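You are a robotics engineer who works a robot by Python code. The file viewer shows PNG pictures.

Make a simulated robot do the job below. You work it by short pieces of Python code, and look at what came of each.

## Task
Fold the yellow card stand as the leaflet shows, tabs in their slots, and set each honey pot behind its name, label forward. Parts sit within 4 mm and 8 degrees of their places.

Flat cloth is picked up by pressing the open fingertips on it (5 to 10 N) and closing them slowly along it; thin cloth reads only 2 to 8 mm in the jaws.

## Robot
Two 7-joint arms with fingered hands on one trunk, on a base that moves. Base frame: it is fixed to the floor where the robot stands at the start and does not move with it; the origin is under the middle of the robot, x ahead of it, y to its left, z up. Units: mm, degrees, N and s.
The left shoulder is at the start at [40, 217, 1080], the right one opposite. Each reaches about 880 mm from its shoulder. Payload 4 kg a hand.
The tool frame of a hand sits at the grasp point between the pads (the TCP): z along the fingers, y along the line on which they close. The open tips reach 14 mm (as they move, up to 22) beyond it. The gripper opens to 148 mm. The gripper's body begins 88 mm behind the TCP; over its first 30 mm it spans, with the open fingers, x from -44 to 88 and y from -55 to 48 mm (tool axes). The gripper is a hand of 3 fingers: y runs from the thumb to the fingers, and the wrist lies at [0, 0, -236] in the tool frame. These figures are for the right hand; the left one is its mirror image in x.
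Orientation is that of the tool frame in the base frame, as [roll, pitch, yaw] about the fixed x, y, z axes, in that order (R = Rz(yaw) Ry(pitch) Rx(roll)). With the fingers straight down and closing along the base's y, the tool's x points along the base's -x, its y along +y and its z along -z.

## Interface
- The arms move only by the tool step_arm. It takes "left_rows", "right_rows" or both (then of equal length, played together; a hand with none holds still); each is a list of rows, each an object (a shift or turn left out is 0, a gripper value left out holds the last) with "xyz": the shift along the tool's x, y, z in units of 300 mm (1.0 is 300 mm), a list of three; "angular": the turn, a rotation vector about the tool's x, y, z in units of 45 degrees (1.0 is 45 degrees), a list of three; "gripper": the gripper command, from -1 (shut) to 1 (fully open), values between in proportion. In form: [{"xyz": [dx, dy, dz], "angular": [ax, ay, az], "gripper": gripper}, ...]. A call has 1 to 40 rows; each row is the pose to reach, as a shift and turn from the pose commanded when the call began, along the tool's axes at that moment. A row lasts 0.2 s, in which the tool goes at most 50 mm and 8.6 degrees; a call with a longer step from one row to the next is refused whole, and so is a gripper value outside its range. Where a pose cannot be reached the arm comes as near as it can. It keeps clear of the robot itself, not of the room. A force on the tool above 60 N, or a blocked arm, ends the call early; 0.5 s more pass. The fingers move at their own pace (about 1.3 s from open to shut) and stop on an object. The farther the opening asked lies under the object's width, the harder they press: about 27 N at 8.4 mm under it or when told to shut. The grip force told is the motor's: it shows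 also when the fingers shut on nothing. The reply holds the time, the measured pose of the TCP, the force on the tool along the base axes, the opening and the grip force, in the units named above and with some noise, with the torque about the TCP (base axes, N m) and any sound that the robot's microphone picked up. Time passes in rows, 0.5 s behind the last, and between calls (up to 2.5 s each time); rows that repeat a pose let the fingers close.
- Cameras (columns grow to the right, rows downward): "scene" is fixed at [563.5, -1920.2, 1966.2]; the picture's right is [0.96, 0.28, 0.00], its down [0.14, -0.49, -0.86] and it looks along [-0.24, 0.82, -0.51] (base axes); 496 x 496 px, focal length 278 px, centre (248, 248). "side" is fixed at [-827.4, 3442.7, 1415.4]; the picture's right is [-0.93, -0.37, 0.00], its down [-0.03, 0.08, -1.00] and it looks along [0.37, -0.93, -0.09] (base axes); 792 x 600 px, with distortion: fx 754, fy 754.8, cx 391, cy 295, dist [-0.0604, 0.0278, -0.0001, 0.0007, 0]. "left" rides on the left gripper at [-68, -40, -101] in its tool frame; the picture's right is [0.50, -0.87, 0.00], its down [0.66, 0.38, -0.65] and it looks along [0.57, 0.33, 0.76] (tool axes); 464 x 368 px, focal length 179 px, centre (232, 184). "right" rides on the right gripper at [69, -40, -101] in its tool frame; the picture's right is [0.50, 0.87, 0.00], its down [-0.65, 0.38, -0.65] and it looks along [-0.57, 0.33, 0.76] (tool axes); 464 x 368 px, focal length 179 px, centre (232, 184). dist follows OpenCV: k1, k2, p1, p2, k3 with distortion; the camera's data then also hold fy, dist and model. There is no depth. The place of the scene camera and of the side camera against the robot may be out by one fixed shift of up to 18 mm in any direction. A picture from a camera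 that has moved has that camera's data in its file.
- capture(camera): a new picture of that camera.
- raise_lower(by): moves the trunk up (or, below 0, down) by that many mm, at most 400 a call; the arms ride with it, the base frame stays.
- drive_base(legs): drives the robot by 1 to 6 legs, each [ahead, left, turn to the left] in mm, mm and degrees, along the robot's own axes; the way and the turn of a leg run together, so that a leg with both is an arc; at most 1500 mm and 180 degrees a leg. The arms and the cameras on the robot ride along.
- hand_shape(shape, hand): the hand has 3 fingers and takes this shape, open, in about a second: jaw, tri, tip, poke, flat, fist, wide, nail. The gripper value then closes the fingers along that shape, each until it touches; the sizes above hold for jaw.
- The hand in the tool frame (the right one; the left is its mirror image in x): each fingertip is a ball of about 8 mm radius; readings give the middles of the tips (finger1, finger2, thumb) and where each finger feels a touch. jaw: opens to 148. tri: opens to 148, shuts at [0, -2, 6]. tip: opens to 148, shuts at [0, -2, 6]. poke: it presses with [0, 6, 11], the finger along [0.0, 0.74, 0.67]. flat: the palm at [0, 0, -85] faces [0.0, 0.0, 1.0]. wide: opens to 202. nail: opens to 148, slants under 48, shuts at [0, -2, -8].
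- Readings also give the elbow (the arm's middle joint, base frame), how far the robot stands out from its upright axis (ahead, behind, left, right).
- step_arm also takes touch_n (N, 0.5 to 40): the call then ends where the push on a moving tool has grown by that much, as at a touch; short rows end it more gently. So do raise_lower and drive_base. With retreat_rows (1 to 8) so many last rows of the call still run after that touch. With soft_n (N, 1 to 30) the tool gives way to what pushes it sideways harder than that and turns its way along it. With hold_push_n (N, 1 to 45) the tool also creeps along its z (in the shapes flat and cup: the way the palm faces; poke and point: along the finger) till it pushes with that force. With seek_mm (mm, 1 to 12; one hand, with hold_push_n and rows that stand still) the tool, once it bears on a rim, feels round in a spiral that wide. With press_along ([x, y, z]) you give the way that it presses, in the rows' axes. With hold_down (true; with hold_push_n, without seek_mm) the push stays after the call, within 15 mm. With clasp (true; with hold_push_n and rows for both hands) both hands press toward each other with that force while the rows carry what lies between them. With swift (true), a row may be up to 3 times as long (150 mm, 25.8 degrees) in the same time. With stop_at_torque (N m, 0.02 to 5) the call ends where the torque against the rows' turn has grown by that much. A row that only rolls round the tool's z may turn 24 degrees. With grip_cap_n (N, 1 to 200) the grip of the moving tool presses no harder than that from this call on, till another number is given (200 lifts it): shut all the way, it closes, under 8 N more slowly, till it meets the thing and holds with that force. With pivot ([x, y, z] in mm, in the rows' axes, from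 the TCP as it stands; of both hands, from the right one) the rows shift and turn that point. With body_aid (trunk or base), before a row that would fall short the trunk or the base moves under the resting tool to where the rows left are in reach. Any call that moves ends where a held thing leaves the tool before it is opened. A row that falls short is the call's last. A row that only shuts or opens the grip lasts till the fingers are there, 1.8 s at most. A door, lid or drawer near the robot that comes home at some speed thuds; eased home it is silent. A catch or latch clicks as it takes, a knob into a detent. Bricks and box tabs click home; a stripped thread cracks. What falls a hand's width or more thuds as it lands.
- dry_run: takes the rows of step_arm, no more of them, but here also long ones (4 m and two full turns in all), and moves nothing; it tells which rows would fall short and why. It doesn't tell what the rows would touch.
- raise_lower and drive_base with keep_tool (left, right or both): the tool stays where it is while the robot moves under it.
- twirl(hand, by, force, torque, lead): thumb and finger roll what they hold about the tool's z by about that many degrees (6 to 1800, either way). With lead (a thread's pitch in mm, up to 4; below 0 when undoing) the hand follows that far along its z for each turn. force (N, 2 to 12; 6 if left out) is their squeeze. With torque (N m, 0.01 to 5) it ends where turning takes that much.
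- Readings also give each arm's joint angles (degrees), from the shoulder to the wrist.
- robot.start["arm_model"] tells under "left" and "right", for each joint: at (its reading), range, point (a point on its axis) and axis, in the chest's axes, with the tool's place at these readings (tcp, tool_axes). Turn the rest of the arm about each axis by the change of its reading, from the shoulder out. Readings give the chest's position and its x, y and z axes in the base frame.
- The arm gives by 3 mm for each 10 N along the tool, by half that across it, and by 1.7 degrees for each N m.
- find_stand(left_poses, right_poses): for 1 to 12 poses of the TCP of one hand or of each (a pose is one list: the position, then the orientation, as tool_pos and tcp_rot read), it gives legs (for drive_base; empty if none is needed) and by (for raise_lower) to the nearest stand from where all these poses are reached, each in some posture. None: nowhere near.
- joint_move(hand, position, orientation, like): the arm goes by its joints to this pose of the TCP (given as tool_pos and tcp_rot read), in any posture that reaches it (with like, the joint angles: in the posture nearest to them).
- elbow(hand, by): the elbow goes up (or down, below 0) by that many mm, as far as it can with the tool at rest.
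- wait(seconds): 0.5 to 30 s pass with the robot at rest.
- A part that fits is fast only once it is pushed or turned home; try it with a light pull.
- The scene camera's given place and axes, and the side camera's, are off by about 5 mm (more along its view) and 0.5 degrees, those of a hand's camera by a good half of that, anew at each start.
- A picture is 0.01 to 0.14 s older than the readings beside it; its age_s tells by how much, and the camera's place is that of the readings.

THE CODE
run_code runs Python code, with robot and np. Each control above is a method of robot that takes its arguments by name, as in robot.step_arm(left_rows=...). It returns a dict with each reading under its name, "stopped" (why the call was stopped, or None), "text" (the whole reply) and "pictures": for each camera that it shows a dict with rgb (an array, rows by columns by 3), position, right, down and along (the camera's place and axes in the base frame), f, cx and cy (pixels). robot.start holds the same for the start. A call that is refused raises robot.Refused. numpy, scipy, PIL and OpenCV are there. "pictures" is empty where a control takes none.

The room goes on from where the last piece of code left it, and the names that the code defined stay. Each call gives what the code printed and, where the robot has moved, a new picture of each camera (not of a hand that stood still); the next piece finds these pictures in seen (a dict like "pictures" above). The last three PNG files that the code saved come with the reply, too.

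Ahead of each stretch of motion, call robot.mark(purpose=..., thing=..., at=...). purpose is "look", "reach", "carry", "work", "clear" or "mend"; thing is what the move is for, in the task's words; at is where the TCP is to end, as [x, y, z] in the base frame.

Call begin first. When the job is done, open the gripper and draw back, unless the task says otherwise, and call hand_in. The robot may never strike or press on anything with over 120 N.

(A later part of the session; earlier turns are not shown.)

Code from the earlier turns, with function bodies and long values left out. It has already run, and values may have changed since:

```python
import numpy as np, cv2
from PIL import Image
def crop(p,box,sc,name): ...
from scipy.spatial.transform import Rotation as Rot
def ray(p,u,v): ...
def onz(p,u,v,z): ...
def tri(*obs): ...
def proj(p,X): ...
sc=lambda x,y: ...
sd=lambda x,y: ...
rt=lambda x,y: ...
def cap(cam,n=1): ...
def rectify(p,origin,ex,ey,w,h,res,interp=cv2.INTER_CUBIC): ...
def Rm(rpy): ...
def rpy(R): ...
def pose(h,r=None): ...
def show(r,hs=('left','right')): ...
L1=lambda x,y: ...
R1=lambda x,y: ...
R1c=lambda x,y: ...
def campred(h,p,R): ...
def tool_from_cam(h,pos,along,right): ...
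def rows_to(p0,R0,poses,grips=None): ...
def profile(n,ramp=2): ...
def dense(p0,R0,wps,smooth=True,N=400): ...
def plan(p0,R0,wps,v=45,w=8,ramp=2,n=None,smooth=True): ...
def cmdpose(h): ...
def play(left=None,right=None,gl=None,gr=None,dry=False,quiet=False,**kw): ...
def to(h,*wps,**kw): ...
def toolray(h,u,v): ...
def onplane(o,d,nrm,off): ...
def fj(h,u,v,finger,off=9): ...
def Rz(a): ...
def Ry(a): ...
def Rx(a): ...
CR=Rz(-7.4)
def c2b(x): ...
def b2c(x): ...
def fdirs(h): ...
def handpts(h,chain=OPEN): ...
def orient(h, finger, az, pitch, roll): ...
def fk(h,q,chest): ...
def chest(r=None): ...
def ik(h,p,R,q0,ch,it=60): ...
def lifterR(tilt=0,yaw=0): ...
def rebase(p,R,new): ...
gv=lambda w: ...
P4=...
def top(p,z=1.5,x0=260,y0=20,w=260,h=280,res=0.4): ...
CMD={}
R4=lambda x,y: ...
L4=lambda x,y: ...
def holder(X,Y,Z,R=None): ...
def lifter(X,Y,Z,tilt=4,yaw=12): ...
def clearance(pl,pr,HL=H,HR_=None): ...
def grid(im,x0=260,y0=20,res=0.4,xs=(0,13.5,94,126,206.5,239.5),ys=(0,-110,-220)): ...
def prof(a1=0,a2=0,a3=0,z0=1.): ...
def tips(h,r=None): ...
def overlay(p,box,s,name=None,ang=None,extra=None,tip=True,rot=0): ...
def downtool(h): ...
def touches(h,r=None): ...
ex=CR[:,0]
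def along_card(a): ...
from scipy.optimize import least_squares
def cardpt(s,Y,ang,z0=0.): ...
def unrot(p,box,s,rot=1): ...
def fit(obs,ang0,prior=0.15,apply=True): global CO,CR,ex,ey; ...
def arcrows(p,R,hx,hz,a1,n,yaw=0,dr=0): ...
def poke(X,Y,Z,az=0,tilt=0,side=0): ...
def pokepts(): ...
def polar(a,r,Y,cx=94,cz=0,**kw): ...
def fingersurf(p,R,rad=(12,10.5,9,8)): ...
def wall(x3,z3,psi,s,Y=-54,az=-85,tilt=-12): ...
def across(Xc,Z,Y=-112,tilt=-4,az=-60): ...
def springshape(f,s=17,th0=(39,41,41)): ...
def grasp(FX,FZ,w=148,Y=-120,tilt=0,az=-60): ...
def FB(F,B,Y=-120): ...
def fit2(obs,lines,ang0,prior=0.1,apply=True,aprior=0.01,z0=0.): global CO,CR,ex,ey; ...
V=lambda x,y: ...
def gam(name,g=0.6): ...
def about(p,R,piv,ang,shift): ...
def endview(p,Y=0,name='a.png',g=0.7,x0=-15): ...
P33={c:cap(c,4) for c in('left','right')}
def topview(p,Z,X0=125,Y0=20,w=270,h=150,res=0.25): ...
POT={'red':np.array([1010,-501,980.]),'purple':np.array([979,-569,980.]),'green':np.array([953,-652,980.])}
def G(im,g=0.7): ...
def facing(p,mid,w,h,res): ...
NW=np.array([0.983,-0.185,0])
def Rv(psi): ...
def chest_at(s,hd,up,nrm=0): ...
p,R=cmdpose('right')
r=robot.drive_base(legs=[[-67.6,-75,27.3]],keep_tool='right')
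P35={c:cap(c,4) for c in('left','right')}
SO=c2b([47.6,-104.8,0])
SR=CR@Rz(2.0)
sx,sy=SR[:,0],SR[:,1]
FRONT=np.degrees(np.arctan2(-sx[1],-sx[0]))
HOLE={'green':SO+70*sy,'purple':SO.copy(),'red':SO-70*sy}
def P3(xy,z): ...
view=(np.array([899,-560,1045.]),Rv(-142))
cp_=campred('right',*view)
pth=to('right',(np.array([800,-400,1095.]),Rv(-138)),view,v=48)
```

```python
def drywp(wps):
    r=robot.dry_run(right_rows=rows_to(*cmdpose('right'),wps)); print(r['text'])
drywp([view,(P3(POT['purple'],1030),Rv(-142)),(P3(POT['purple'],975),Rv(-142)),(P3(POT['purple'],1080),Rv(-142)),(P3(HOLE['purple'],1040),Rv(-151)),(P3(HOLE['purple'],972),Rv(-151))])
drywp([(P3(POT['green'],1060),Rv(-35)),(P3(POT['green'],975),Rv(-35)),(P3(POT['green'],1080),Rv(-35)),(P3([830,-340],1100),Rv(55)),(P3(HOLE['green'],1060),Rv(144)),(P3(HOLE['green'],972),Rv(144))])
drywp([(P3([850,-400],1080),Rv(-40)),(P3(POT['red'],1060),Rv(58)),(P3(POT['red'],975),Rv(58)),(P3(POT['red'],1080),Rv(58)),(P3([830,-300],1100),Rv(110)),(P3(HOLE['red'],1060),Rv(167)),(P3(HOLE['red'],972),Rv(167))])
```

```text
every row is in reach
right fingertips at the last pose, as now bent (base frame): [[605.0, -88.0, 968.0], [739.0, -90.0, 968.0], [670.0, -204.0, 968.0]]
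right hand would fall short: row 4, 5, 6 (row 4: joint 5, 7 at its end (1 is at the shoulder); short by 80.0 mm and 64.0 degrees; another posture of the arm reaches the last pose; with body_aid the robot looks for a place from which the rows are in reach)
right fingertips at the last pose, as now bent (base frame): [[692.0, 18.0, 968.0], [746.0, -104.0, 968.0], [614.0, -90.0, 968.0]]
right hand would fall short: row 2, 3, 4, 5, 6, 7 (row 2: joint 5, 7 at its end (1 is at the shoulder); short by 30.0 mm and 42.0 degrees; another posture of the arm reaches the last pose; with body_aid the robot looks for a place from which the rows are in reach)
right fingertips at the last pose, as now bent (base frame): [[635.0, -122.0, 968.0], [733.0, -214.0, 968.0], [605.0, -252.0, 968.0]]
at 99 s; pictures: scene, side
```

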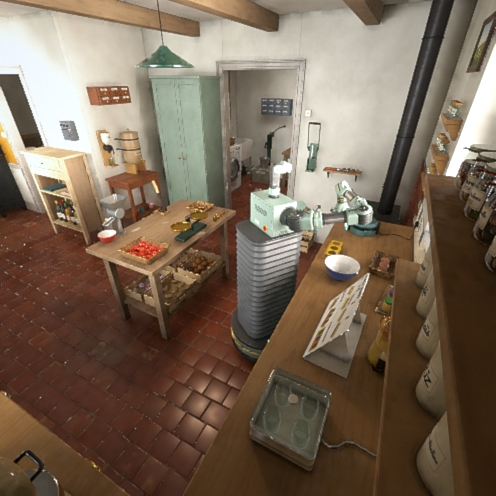

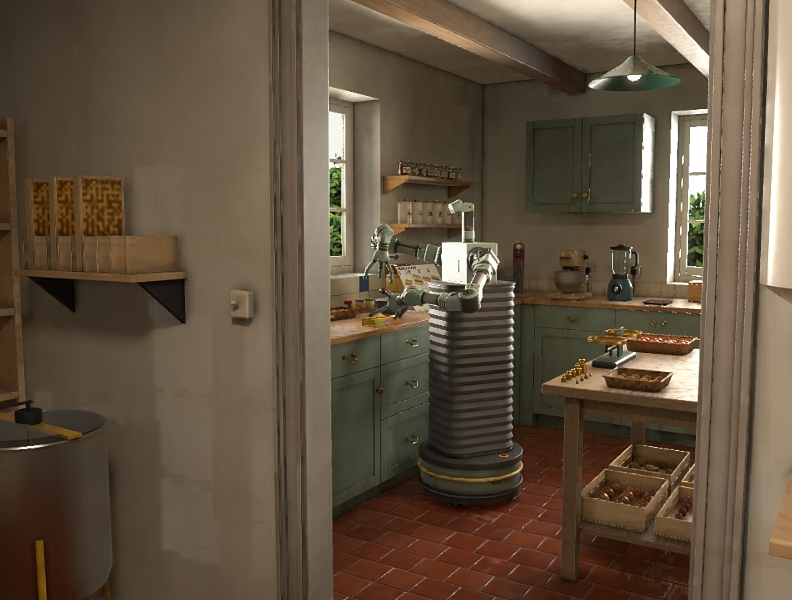

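```python
def rows_to(p0,R0,poses,grips=None):
    rows=[];prev=np.zeros(3)
    for i,(p,R) in enumerate(poses):
        v=np.degrees(Rot.from_matrix(R0.T@R).as_rotvec()); a=np.linalg.norm(v)
        if a>1e-6:
            v2=v/a*(a-360)
            if np.linalg.norm(v2-prev)<np.linalg.norm(v-prev): v=v2
        prev=v
        row={'xyz':(R0.T@(p-p0)/300).tolist(),'angular':(v/45).tolist()}
        if grips is not None and grips[i] is not None: row['gripper']=float(grips[i])
        rows.append(row)
    return rows
def carry(a,za,pa,b,zb,pb,n=8): return [(P3(a+(b-a)*t,za+(zb-za)*t),Rv(pa+(pb-pa)*t)) for t in np.linspace(0,1,n)[1:]]
drywp([(P3(POT['green'],1060),Rv(-35)),(P3(POT['green'],975),Rv(-35)),(P3(POT['green'],1080),Rv(-35))]+carry(POT['green'],1080,-35,HOLE['green'],1070,144)+[(P3(HOLE['green'],972),Rv(144))])
drywp([(P3([850,-400],1080),Rv(-40)),(P3([950,-450],1080),Rv(10)),(P3(POT['red'],1060),Rv(58)),(P3(POT['red'],975),Rv(58)),(P3(POT['red'],1080),Rv(58))]+carry(POT['red'],1080,58,HOLE['red'],1070,167)+[(P3(HOLE['red'],972),Rv(167))])
```

```text
every row is in reach
right fingertips at the last pose, as now bent (base frame): [[692.0, 18.0, 968.0], [746.0, -104.0, 968.0], [614.0, -90.0, 968.0]]
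every row is in reach
right fingertips at the last pose, as now bent (base frame): [[635.0, -122.0, 968.0], [733.0, -214.0, 968.0], [605.0, -252.0, 968.0]]
at 99 s; pictures: scene, side
```

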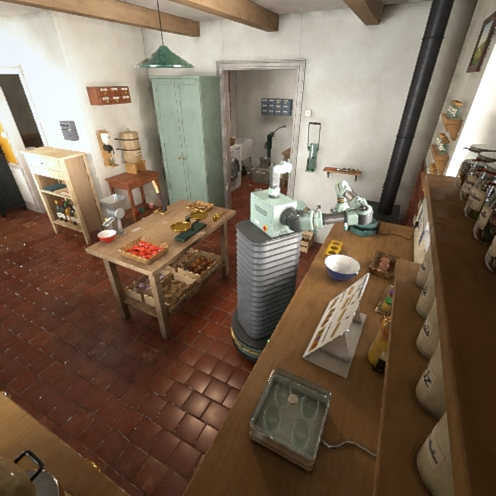

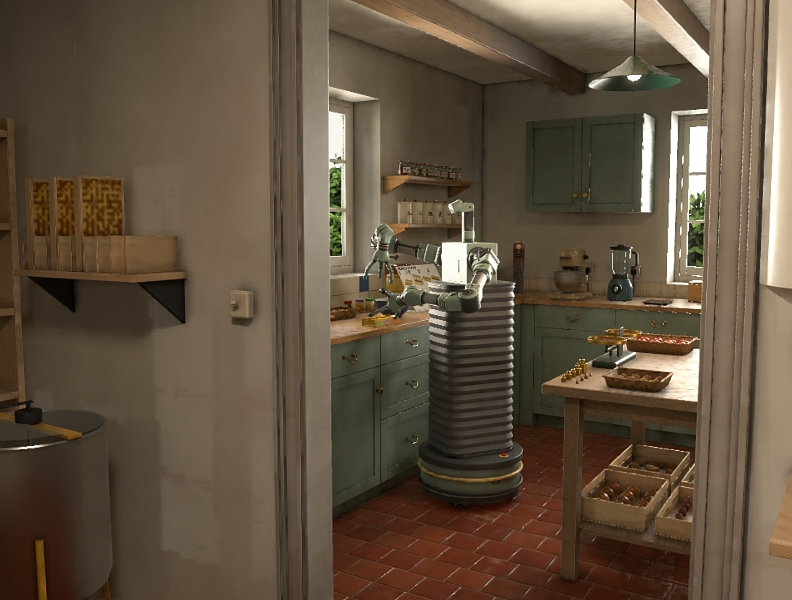

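```python
robot.mark(purpose='reach',thing='purple honey pot',at=[979,-569,975])
r=play(right=pth,gr=gv(104))
P36={'right':cap('right',4),'left':cap('left',2)}
Image.fromarray(P36['right']['rgb']).resize((1160,920),Image.LANCZOS).save('c.png')
Image.fromarray(G(facing(P36['right'],POT['purple']-[0,0,30],260,160,0.22))).save('b.png')
```

```text
t 102.2 stopped None base [229.1, -287.2, 45.3] chest [230.4, -285.9, 1240.2]
right [899.9, -561.0, 1044.0] [179.9, -0.1, -172.0] F [-0.1, -0.7, -0.2] M [0.02, 0.03, 0.0] w 103.1 g 0.0 jaw
   q [101.5, 98.8, -91.3, 87.0, -135.5, 124.0, 72.1] elbow [651.0, -686.0, 1235.6] tips [[51.5, 30.0, 5.6], [-52.1, 30.0, 6.2], [0.0, -60.2, 6.5]]
  * right joints allow a turn about the tool's z of [100.0, -250.0]
TEXT ["right joints allow a turn about the tool's z of: [100.0, -250.0]"]
at 102 s; pictures: scene, right, side, c.png, b.png
```

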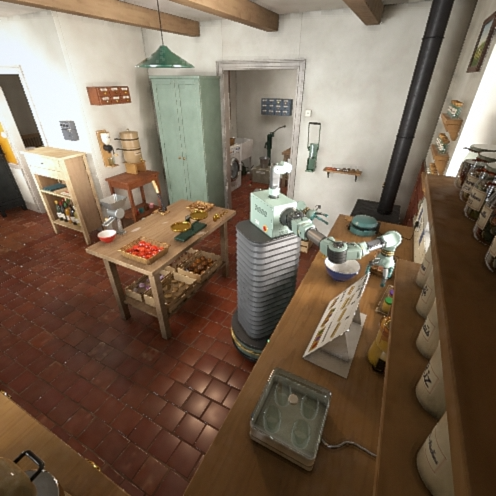

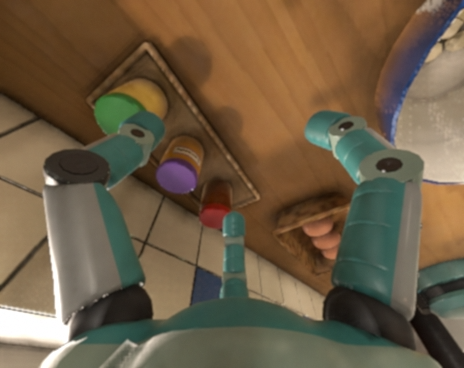

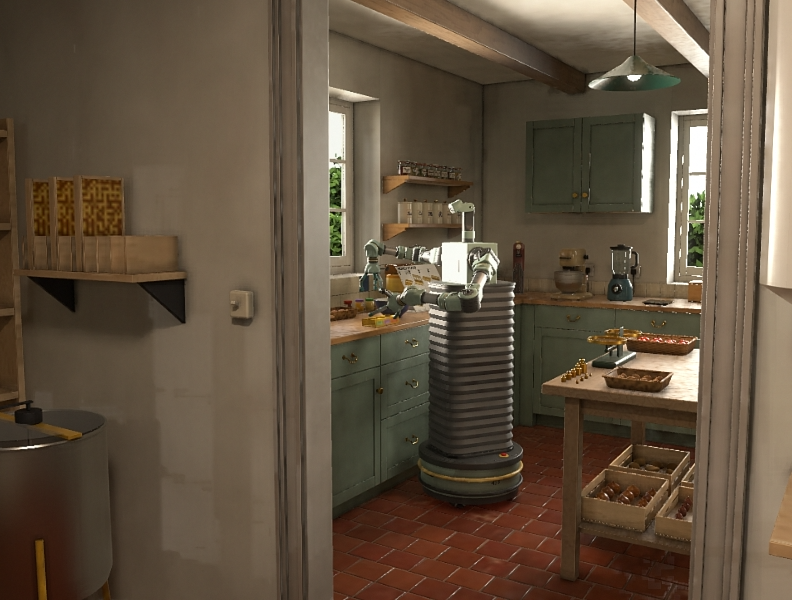

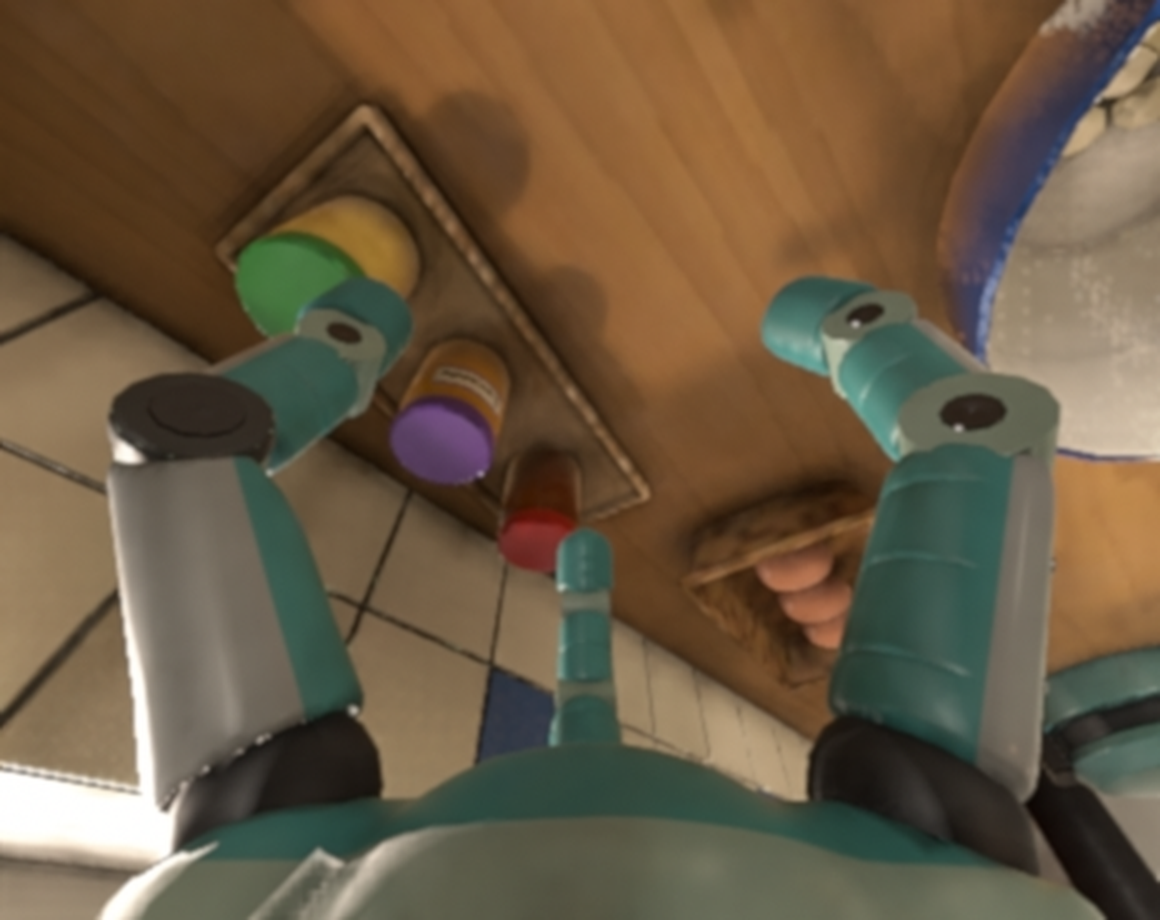

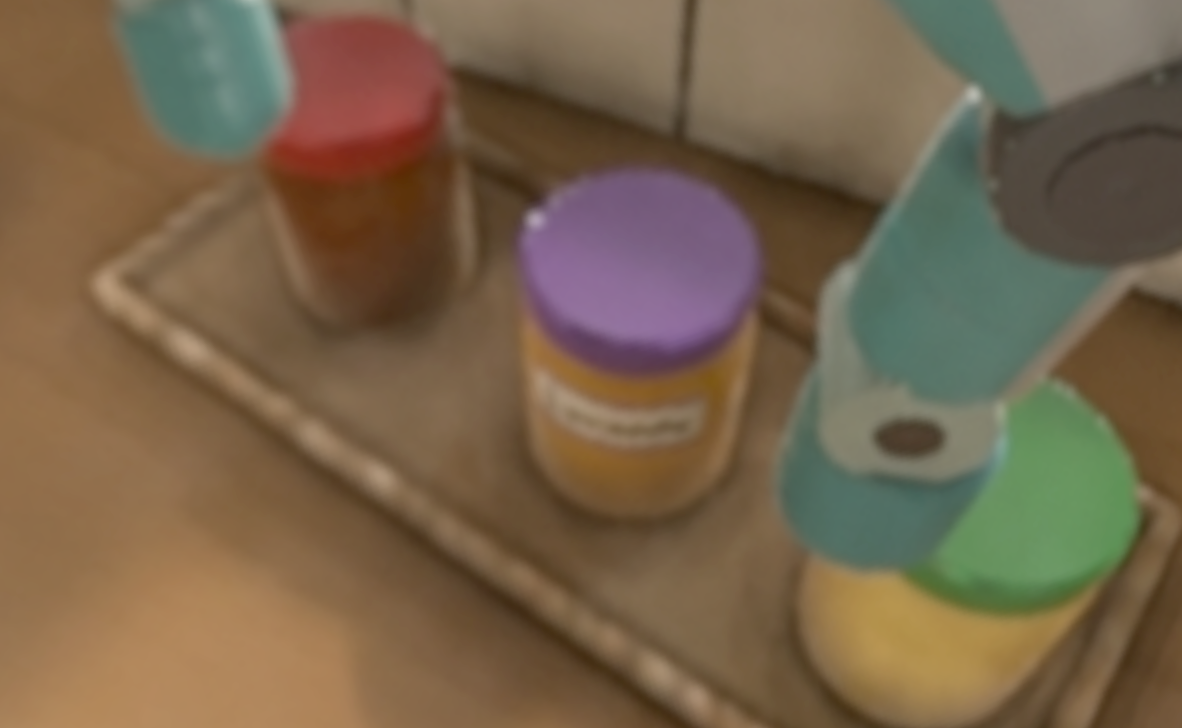

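```python
from scipy.spatial import ConvexHull
def score(im,k):
    f=im.astype(float)+8; Rr,Gg,Bb=f[...,0],f[...,1],f[...,2]; s=Rr+Gg+Bb
    if k=='purple': return (Bb-Gg)/s
    if k=='green': return (Gg-np.maximum(Rr,Bb*1.25))/s
    if k=='red': return (Rr-2.0*Gg+1.0*Bb-np.maximum(0,Bb-Rr)*3)/s
def cyl(c,r,h,n=48,ax=None):
    t=np.linspace(0,2*np.pi,n,endpoint=False); o=np.stack([r*np.cos(t),r*np.sin(t),0*t],1)
    Q=np.vstack([o,o-[0,0,h]])
    if ax is not None: Q=Q@ax.T
    return Q+c
def hulld(uv,pts):
    H=ConvexHull(uv).equations; return (pts@H[:,:2].T+H[:,2]).max(1)
def lidcontour(p,k,c,thr=None,U=6):
    uv=proj(p,cyl(c,36,22)+[0,0,5]); x0,y0=np.maximum(np.floor(uv.min(0)).astype(int)-3,0); x1,y1=np.ceil(uv.max(0)).astype(int)+3
    sub=cv2.resize(p['rgb'][y0:y1,x0:x1],None,fx=U,fy=U,interpolation=cv2.INTER_CUBIC)
    s=score(sub,k); hi=np.percentile(s,90); thr=hi*0.3 if thr is None else thr
    m=(s>thr).astype(np.uint8); cs,_=cv2.findContours(m,cv2.RETR_EXTERNAL,cv2.CHAIN_APPROX_NONE)
    cs=max(cs,key=cv2.contourArea)[:,0,:].astype(float); cs=cs[::max(1,len(cs)//90)]
    return (cs+0.5)/U+[x0,y0],sub,(x0,y0,U)
def fitlid(k,pics,c0,r0=None,z0=None,h0=None,show_=None):
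    cons=[lidcontour(p,k,c0) for p in pics]
    def unpack(x): return np.array([x[0],x[1],x[2] if z0 is None else z0]),(x[3] if r0 is None else r0),(x[4] if h0 is None else h0)
    def res(x):
        c,r,h=unpack(x); return np.concatenate([hulld(proj(p,cyl(c,r,h)),cn[0]) for p,cn in zip(pics,cons)]+[[(x[4]-10)*0.05,(x[3]-24)*0.01,(x[2]-c0[2])*0.01]])
    o=least_squares(res,[*c0,24,10],loss='cauchy',f_scale=0.5); c,r,h=unpack(o.x)
    print(k,c.round(1),'r',round(r,1),'h',round(h,1),'med px',np.median(np.abs(o.fun)).round(2))
    ims=[]
    for p,(cn,sub,(x0,y0,U)) in zip(pics,cons):
        im=G(sub).copy()
        for u in (cn-[x0,y0])*U: cv2.circle(im,(int(u[0]),int(u[1])),1,(255,255,255),-1)
        for u in (proj(p,cyl(c,r,h))-[x0,y0])*U: cv2.circle(im,(int(u[0]),int(u[1])),1,(0,0,255),-1)
        ims.append(cv2.resize(im,(330,330),interpolation=cv2.INTER_LINEAR))
    return c,r,h,np.hstack(ims)
out=[]
for k,c0,pics in(('purple',[980,-578,980],[P36['right'],P4['left'],P4['right'],P33['left']]),('green',[965,-665,980],[P36['right'],P4['left'],P35['left'],P33['left']]),('red',[1010,-501,980],[P36['right'],P4['left'],P4['right'],P33['left']])):
    c,r_,h_,im=fitlid(k,pics,np.array(c0,float)); out.append(im); POT[k]=c
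Image.fromarray(np.vstack(out)).save('a.png')
```

```text
purple [ 993.2 -575.6  973.1] r 24.6 h 7.9 med px 0.23
green [ 959.4 -652.4  973.6] r 23.1 h 9.5 med px 0.19
red [1028.6 -493.6  974.7] r 22.7 h 41.4 med px 0.81
at 102 s; pictures: a.png
```

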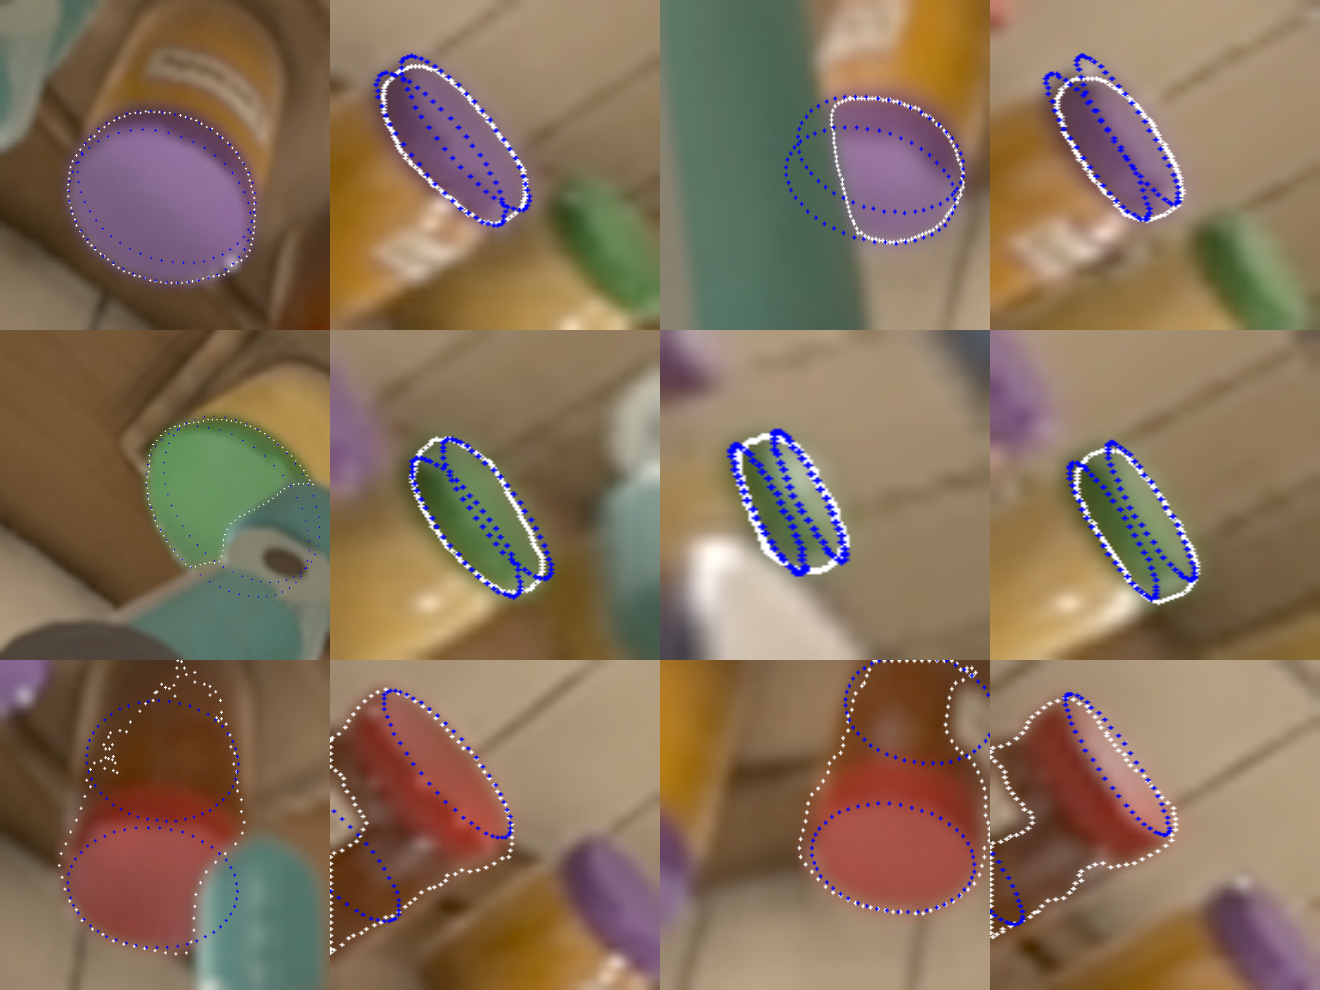

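```python
pre=(P3([992,-575],1008),Rv(-142))
r=play(right=to('right',(P3([960,-570],1030),Rv(-142)),pre,v=35),gr=gv(76))
P37={'right':cap('right',4)}
Image.fromarray(P37['right']['rgb']).resize((1160,920),Image.LANCZOS).save('c.png')
c,r_,h_,im=fitlid('purple',[P37['right'],P36['right']],POT['purple']); Image.fromarray(im).save('a.png')
```

```text
t 104.2 stopped None base [229.0, -287.2, 45.3] chest [230.8, -285.7, 1240.2]
right [991.6, -574.2, 1007.9] [180.0, -0.1, -172.1] F [-0.1, 1.1, 0.5] M [-0.03, -0.03, 0.0] w 76.3 g 0.1 jaw
   q [95.5, 84.4, -95.1, 54.1, -125.2, 109.9, 61.5] elbow [711.0, -619.6, 1245.4] tips [[39.6, 22.5, 6.7], [-39.8, 23.5, 5.9], [-0.3, -45.3, 5.8]]
  * right joints allow a turn about the tool's z of [110.0, -230.0]
TEXT ["right joints allow a turn about the tool's z of: [110.0, -230.0]"]
purple [ 991.2 -576.8  975.1] r 24.3 h 7.5 med px 0.33
at 104 s; pictures: scene, right, side, c.png, a.png
```

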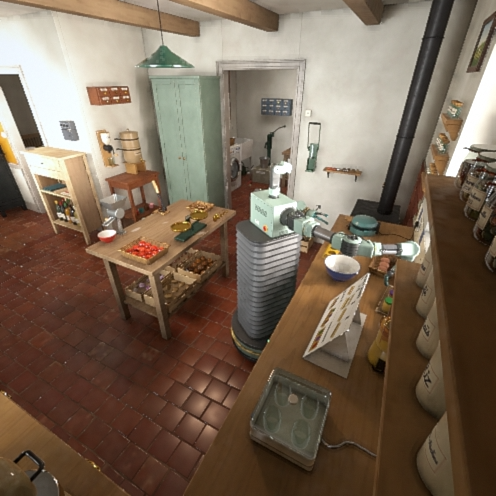

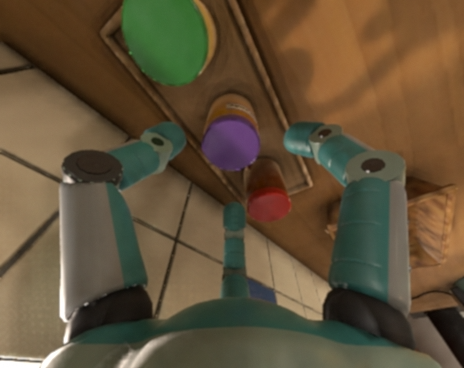

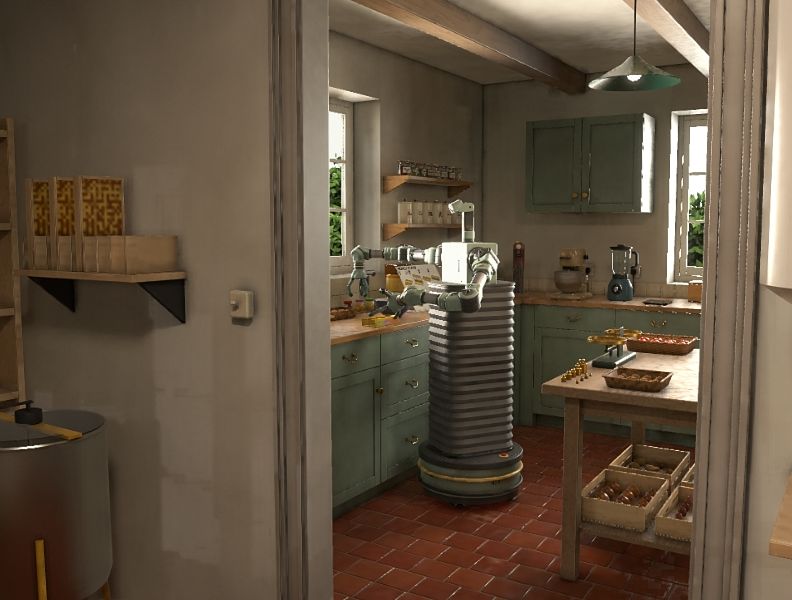

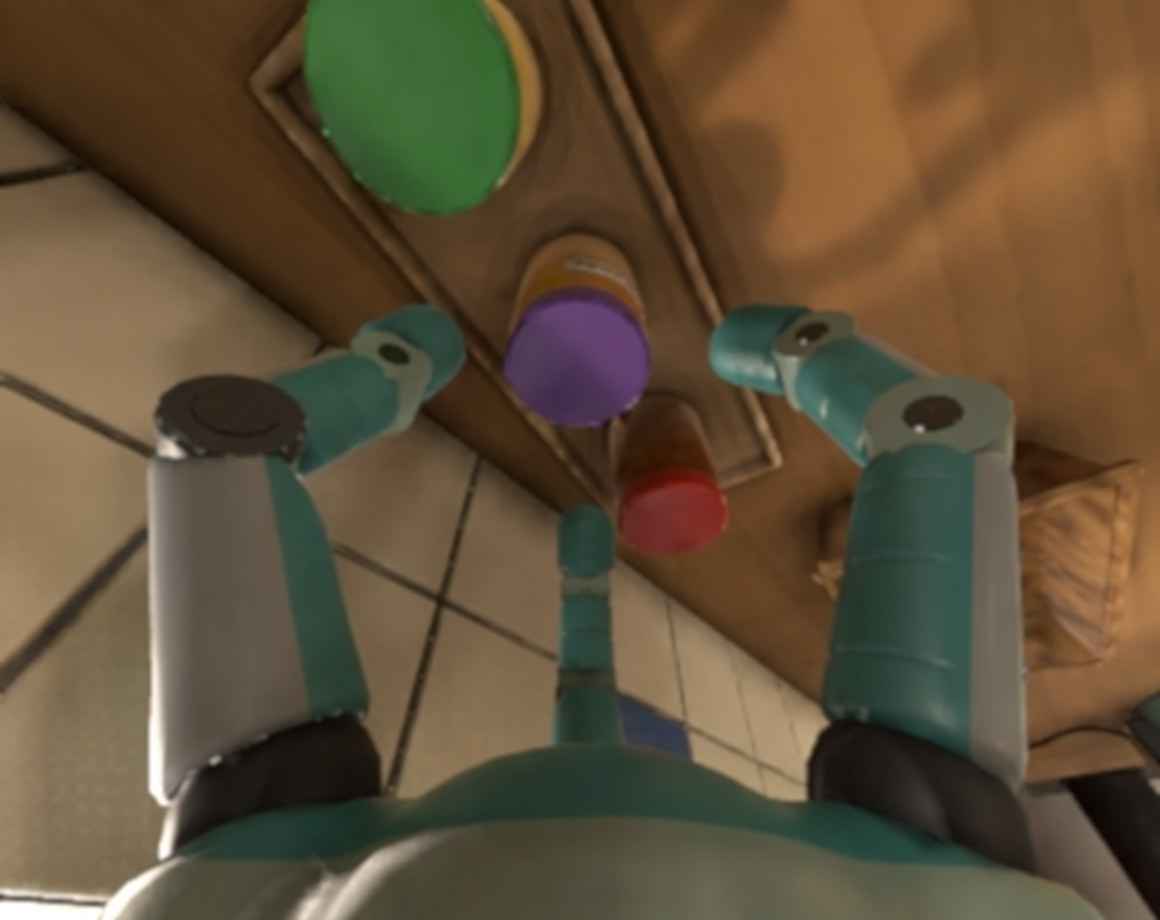

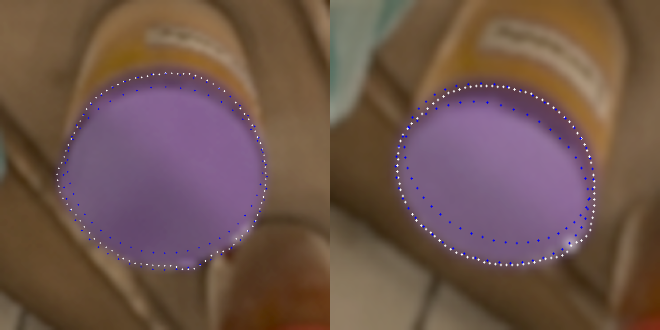

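```python
overlay(P37['right'],(140,80,330,250),6,'a.png')
def unwrap(p,c,r=24.5,a0=90,a1=270,z0=0,z1=-75,res=0.25,ax=None):
    A,Z=np.meshgrid(np.arange(a0,a1,res),np.arange(z0,z1,-0.25))
    Q=np.stack([r*np.cos(np.radians(A)),r*np.sin(np.radians(A)),Z],-1)
    if ax is not None: Q=Q@ax.T
    uv=proj(p,(Q+c).reshape(-1,3)).reshape(A.shape+(2,)).astype(np.float32)
    im=G(cv2.remap(p['rgb'],uv[...,0]-0.5,uv[...,1]-0.5,cv2.INTER_CUBIC))
    for a in range(int(np.ceil(a0/10)*10),int(a1),10):
        x=int((a-a0)/res); im[:10,x]=255; im[10::10,x]=(0,255,255)
        if a%30==0: cv2.putText(im,str(a),(x-12,24),0,0.4,(255,255,255),1)
    return im
c36,_,_,_=fitlid('purple',[P36['right']],POT['purple'],z0=975,h0=9)
c37,_,_,_=fitlid('purple',[P37['right']],POT['purple'],z0=975,h0=9)
Image.fromarray(np.vstack([unwrap(P36['right'],c36,a0=110,a1=290,res=0.16),unwrap(P37['right'],c37,a0=110,a1=290,res=0.16)])).save('b.png')
```

```text
purple [ 992.2 -575.8  975. ] r 24.2 h 9 med px 0.18
purple [ 991.  -576.8  975. ] r 23.9 h 9 med px 0.3
at 104 s; pictures: a.png, b.png
```

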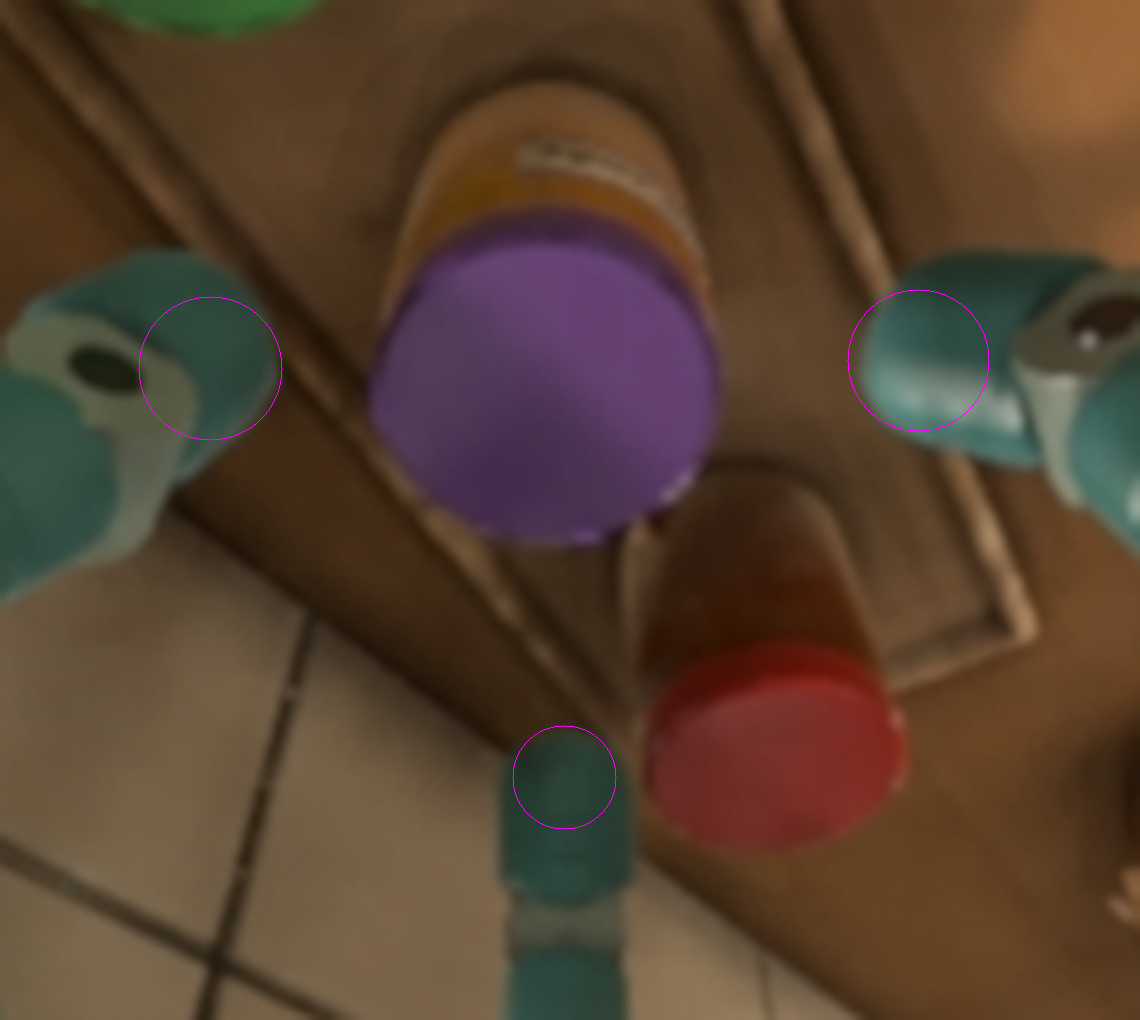

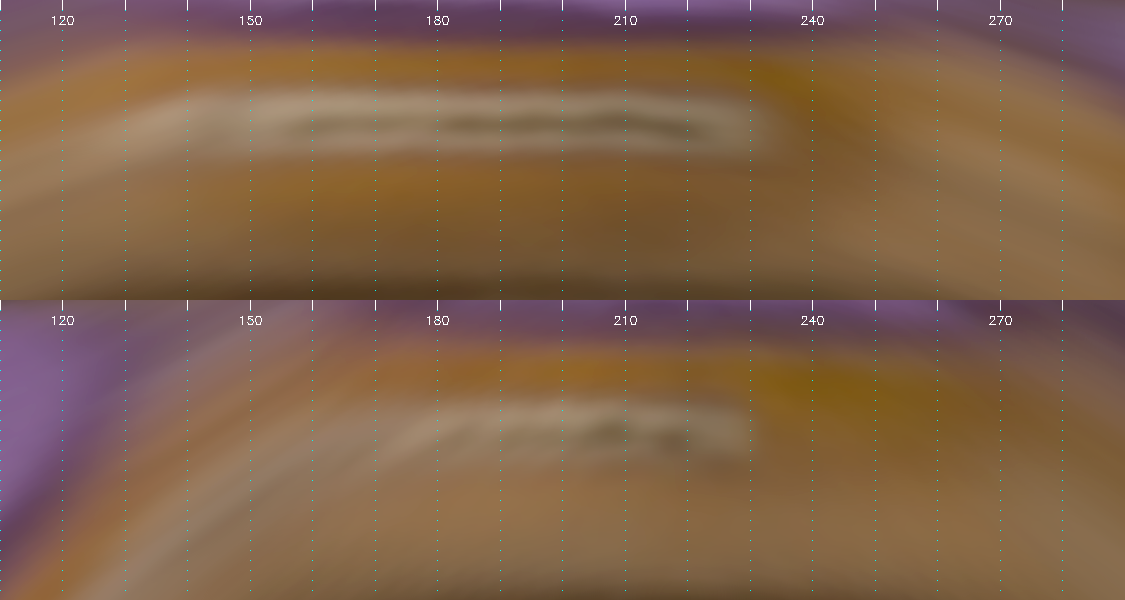

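```python
ims=[]
for p in(P4['left'],P4['right'],P33['left']):
    cc,_,_,_=fitlid('purple',[p],POT['purple'],r0=24,h0=9,z0=None); ims.append(unwrap(p,cc,a0=60,a1=240,res=0.16))
Image.fromarray(np.vstack(ims)).save('b.png')
POT['purple']=np.array([991.3,-576.4,975])
gp=(P3(POT['purple'],974),Rv(-134))
r=play(right=to('right',gp,v=12,w=3),touch_n=6)
if r['stopped'] is None:
    r=play(right=[gp]*2,gr=-1,grip_cap_n=14)
P38={'right':cap('right',4)}
Image.fromarray(P38['right']['rgb']).resize((1160,920),Image.LANCZOS).save('c.png')
print(tips('right'),r.get('right_touch'))
```

```text
purple [ 997.  -592.8  968.2] r 24 h 9 med px 0.12
purple [1008.4 -597.1  958.8] r 24 h 9 med px 0.26
purple [1002.5 -608.1  968. ] r 24 h 9 med px 0.18
t 106.1 stopped None base [229.1, -287.2, 45.3] chest [230.9, -285.7, 1240.2]
right [991.5, -577.5, 976.8] [179.9, -0.1, -164.0] F [-0.5, -0.7, -0.5] M [0.03, -0.03, 0.0] w 76.3 g 0.0 jaw
   q [89.5, 84.1, -96.0, 53.4, -117.8, 102.2, 56.5] elbow [712.6, -617.7, 1237.8] tips [[39.6, 22.5, 6.7], [-39.8, 23.5, 5.9], [-0.3, -45.3, 5.8]]
  * right joints allow a turn about the tool's z of [110.0, -230.0]
TEXT ["right joints allow a turn about the tool's z of: [110.0, -230.0]"]
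t 107.9 stopped None base [229.1, -287.2, 45.3] chest [230.9, -285.9, 1240.2]
right [991.6, -577.4, 976.6] [179.9, -0.1, -163.9] F [-0.6, -0.3, -0.1] M [-0.02, -0.01, 0.02] w 45.8 g 13.4 jaw
   q [89.5, 84.1, -96.0, 53.4, -117.8, 102.1, 56.6] elbow [712.6, -617.7, 1237.8] tips [[25.0, 13.9, 5.7], [-27.0, 14.9, 6.2], [0.5, -29.1, 4.3]]
  * left_mean force [0.0, 0.0, 0.0]
  * right_mean force [-0.03, -0.16, 0.07]
  * right_touch [[20.0, 11.9, 5.7], [-21.5, 11.9, 5.9], [-0.2, -25.0, 5.7]]
  * right joints allow a turn about the tool's z of [110.0, -230.0]
TEXT ['left_mean force: [0.0, 0.0, 0.0]', 'right_mean force: [-0.03, -0.16, 0.07]', 'right_touch: [[20.0, 11.9, 5.7], [-21.5, 11.9, 5.9], [-0.2, -25.0, 5.7]]', "right joints allow a turn about the tool's z of: [110.0, -230.0]"]
[[ 963.7 -571.   971. ]
 [1013.4 -555.6  970.4]
 [ 999.2 -605.5  972.3]] [[20.0, 11.9, 5.7], [-21.5, 11.9, 5.9], [-0.2, -25.0, 5.7]]
at 108 s; pictures: scene, right, side, b.png, c.png
```

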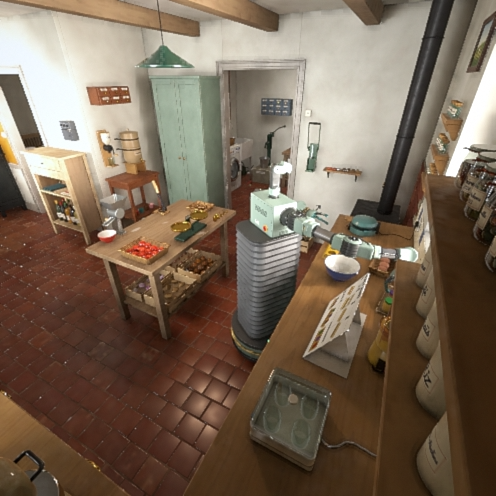

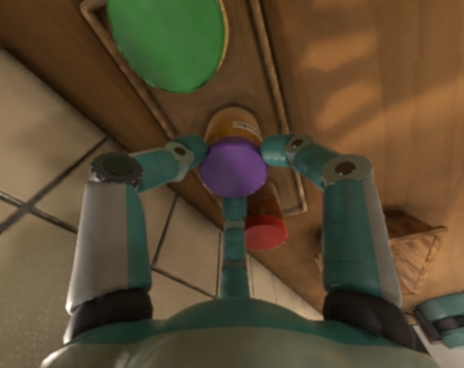

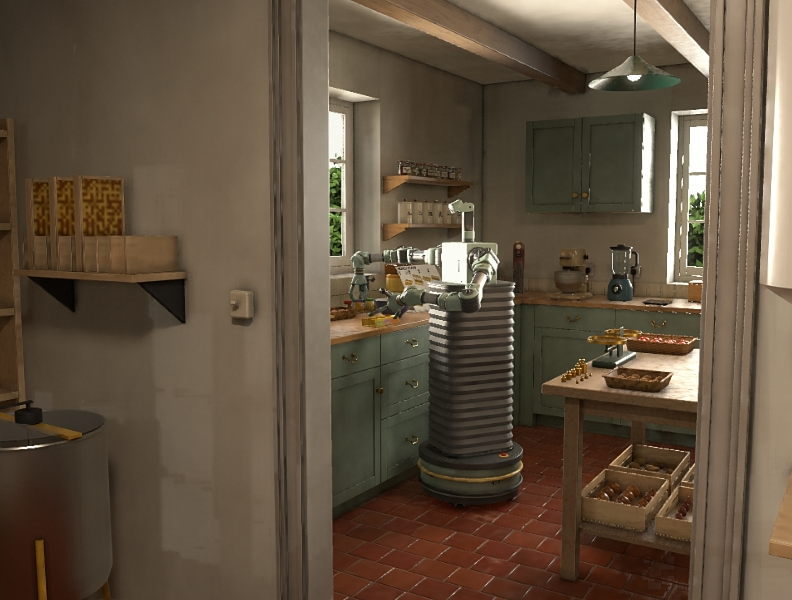

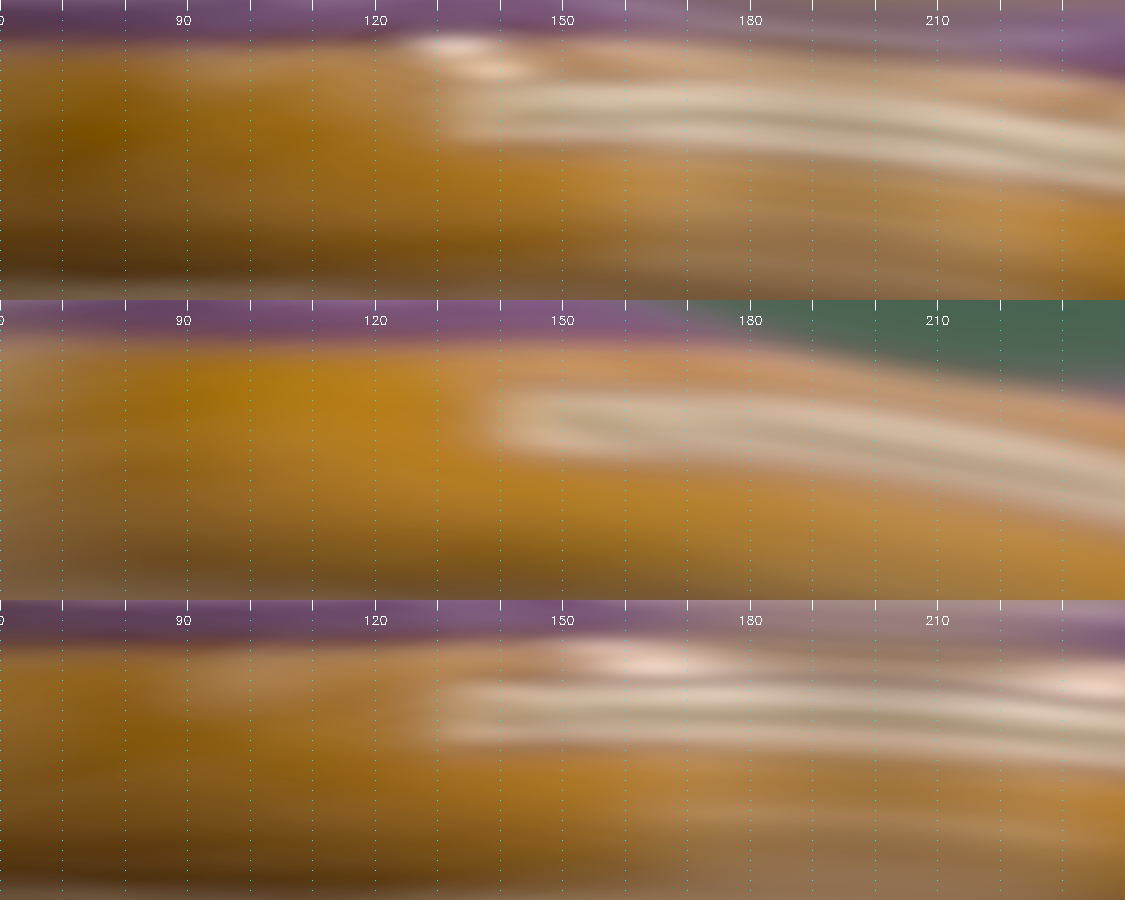

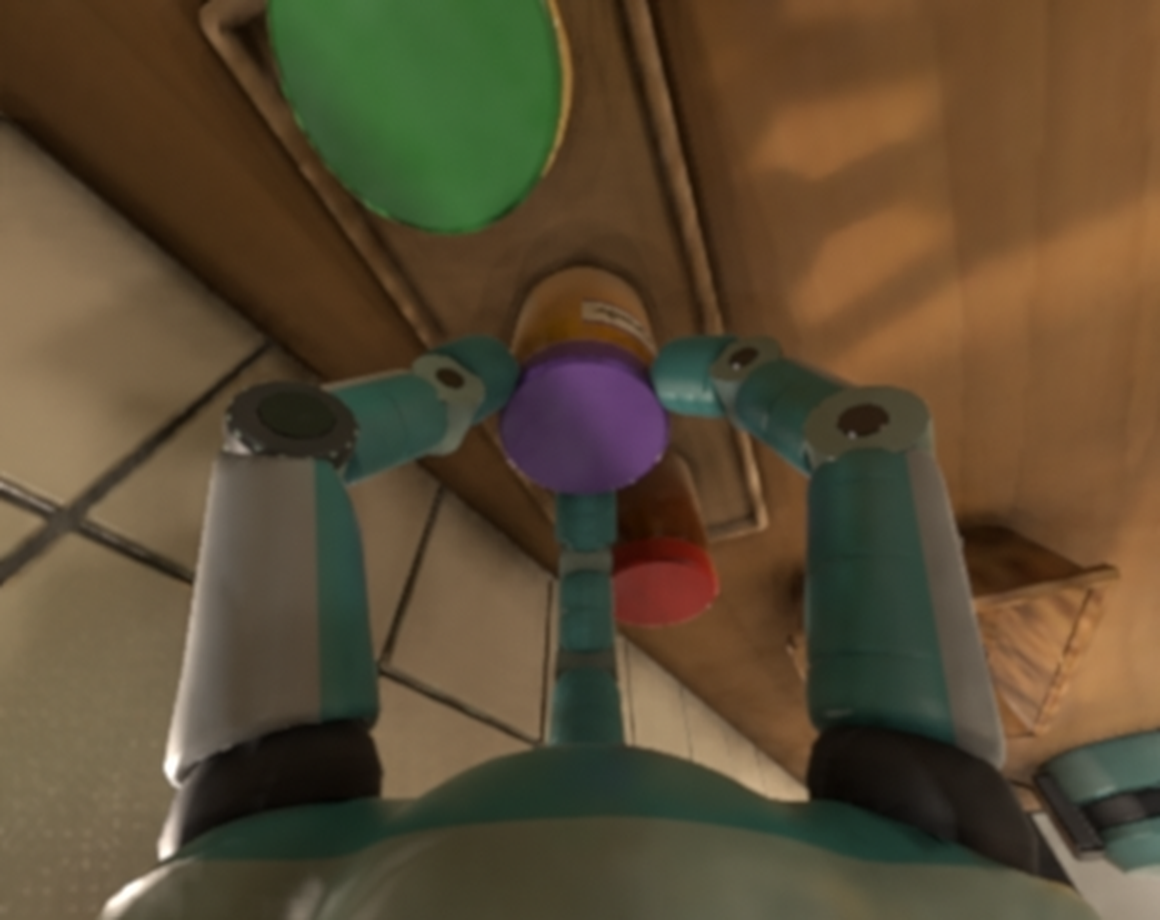

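```python
p,R=cmdpose('right')
robot.mark(purpose='carry',thing='purple honey pot',at=P3(HOLE['purple'],974).round().tolist())
wps=[(p+[0,0,30],R),(p+[-8,6,75],R),(P3([915,-445],1085),Rv(-138)),(P3([825,-295],1080),Rv(-142)),(P3(HOLE['purple']+[25,-22,0],1045),Rv(-148)),(P3(HOLE['purple'],1020),Rv(-149))]
pth=to('right',*wps,v=42,ramp=4)
print(len(pth)); print(np.array([q[0] for q in pth]).round())
r=play(right=pth)
P39={'right':cap('right',4),'left':cap('left',6)}
Image.fromarray(P39['right']['rgb']).resize((1160,920),Image.LANCZOS).save('c.png')
Image.fromarray(G(facing(P39['left'],P3(HOLE['purple'],965),220,170,0.2))).save('b.png')
print(r.get('right_touch'))
```

```text
20
[[ 991. -576.  982.]
 [ 991. -576.  998.]
 [ 988. -574. 1021.]
 [ 981. -565. 1050.]
 [ 962. -532. 1060.]
 [ 944. -498. 1070.]
 [ 925. -464. 1079.]
 [ 906. -430. 1085.]
 [ 886. -396. 1083.]
 [ 865. -362. 1082.]
 [ 845. -328. 1081.]
 [ 824. -295. 1079.]
 [ 799. -265. 1073.]
 [ 773. -236. 1066.]
 [ 747. -207. 1059.]
 [ 721. -177. 1052.]
 [ 700. -154. 1046.]
 [ 685. -140. 1034.]
 [ 676. -132. 1025.]
 [ 671. -127. 1020.]]
t 113.1 stopped None base [229.1, -287.2, 45.3] chest [231.3, -285.1, 1238.0]
right [671.4, -128.4, 1022.1] [179.8, 0.0, -179.0] F [0.6, 0.6, -2.0] M [0.01, 0.01, 0.01] w 45.6 g 14.0 jaw
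   q [86.9, 46.3, -81.6, 119.9, -129.2, 118.5, 167.7] elbow [774.6, -390.1, 1230.1] tips [[24.3, 15.2, 5.6], [-26.7, 14.9, 5.3], [0.5, -29.1, 4.3]]
  * right_touch [[20.3, 13.3, 5.8], [-21.8, 12.9, 5.9], [-0.4, -24.4, 5.9]]
  * right joints allow a turn about the tool's z of [30.0, -350.0]
TEXT ['right_touch: [[20.3, 13.3, 5.8], [-21.8, 12.9, 5.9], [-0.4, -24.4, 5.9]]', "right joints allow a turn about the tool's z of: [30.0, -350.0]"]
[[20.3, 13.3, 5.8], [-21.8, 12.9, 5.9], [-0.4, -24.4, 5.9]]
at 113 s; pictures: scene, right, side, c.png, b.png
```

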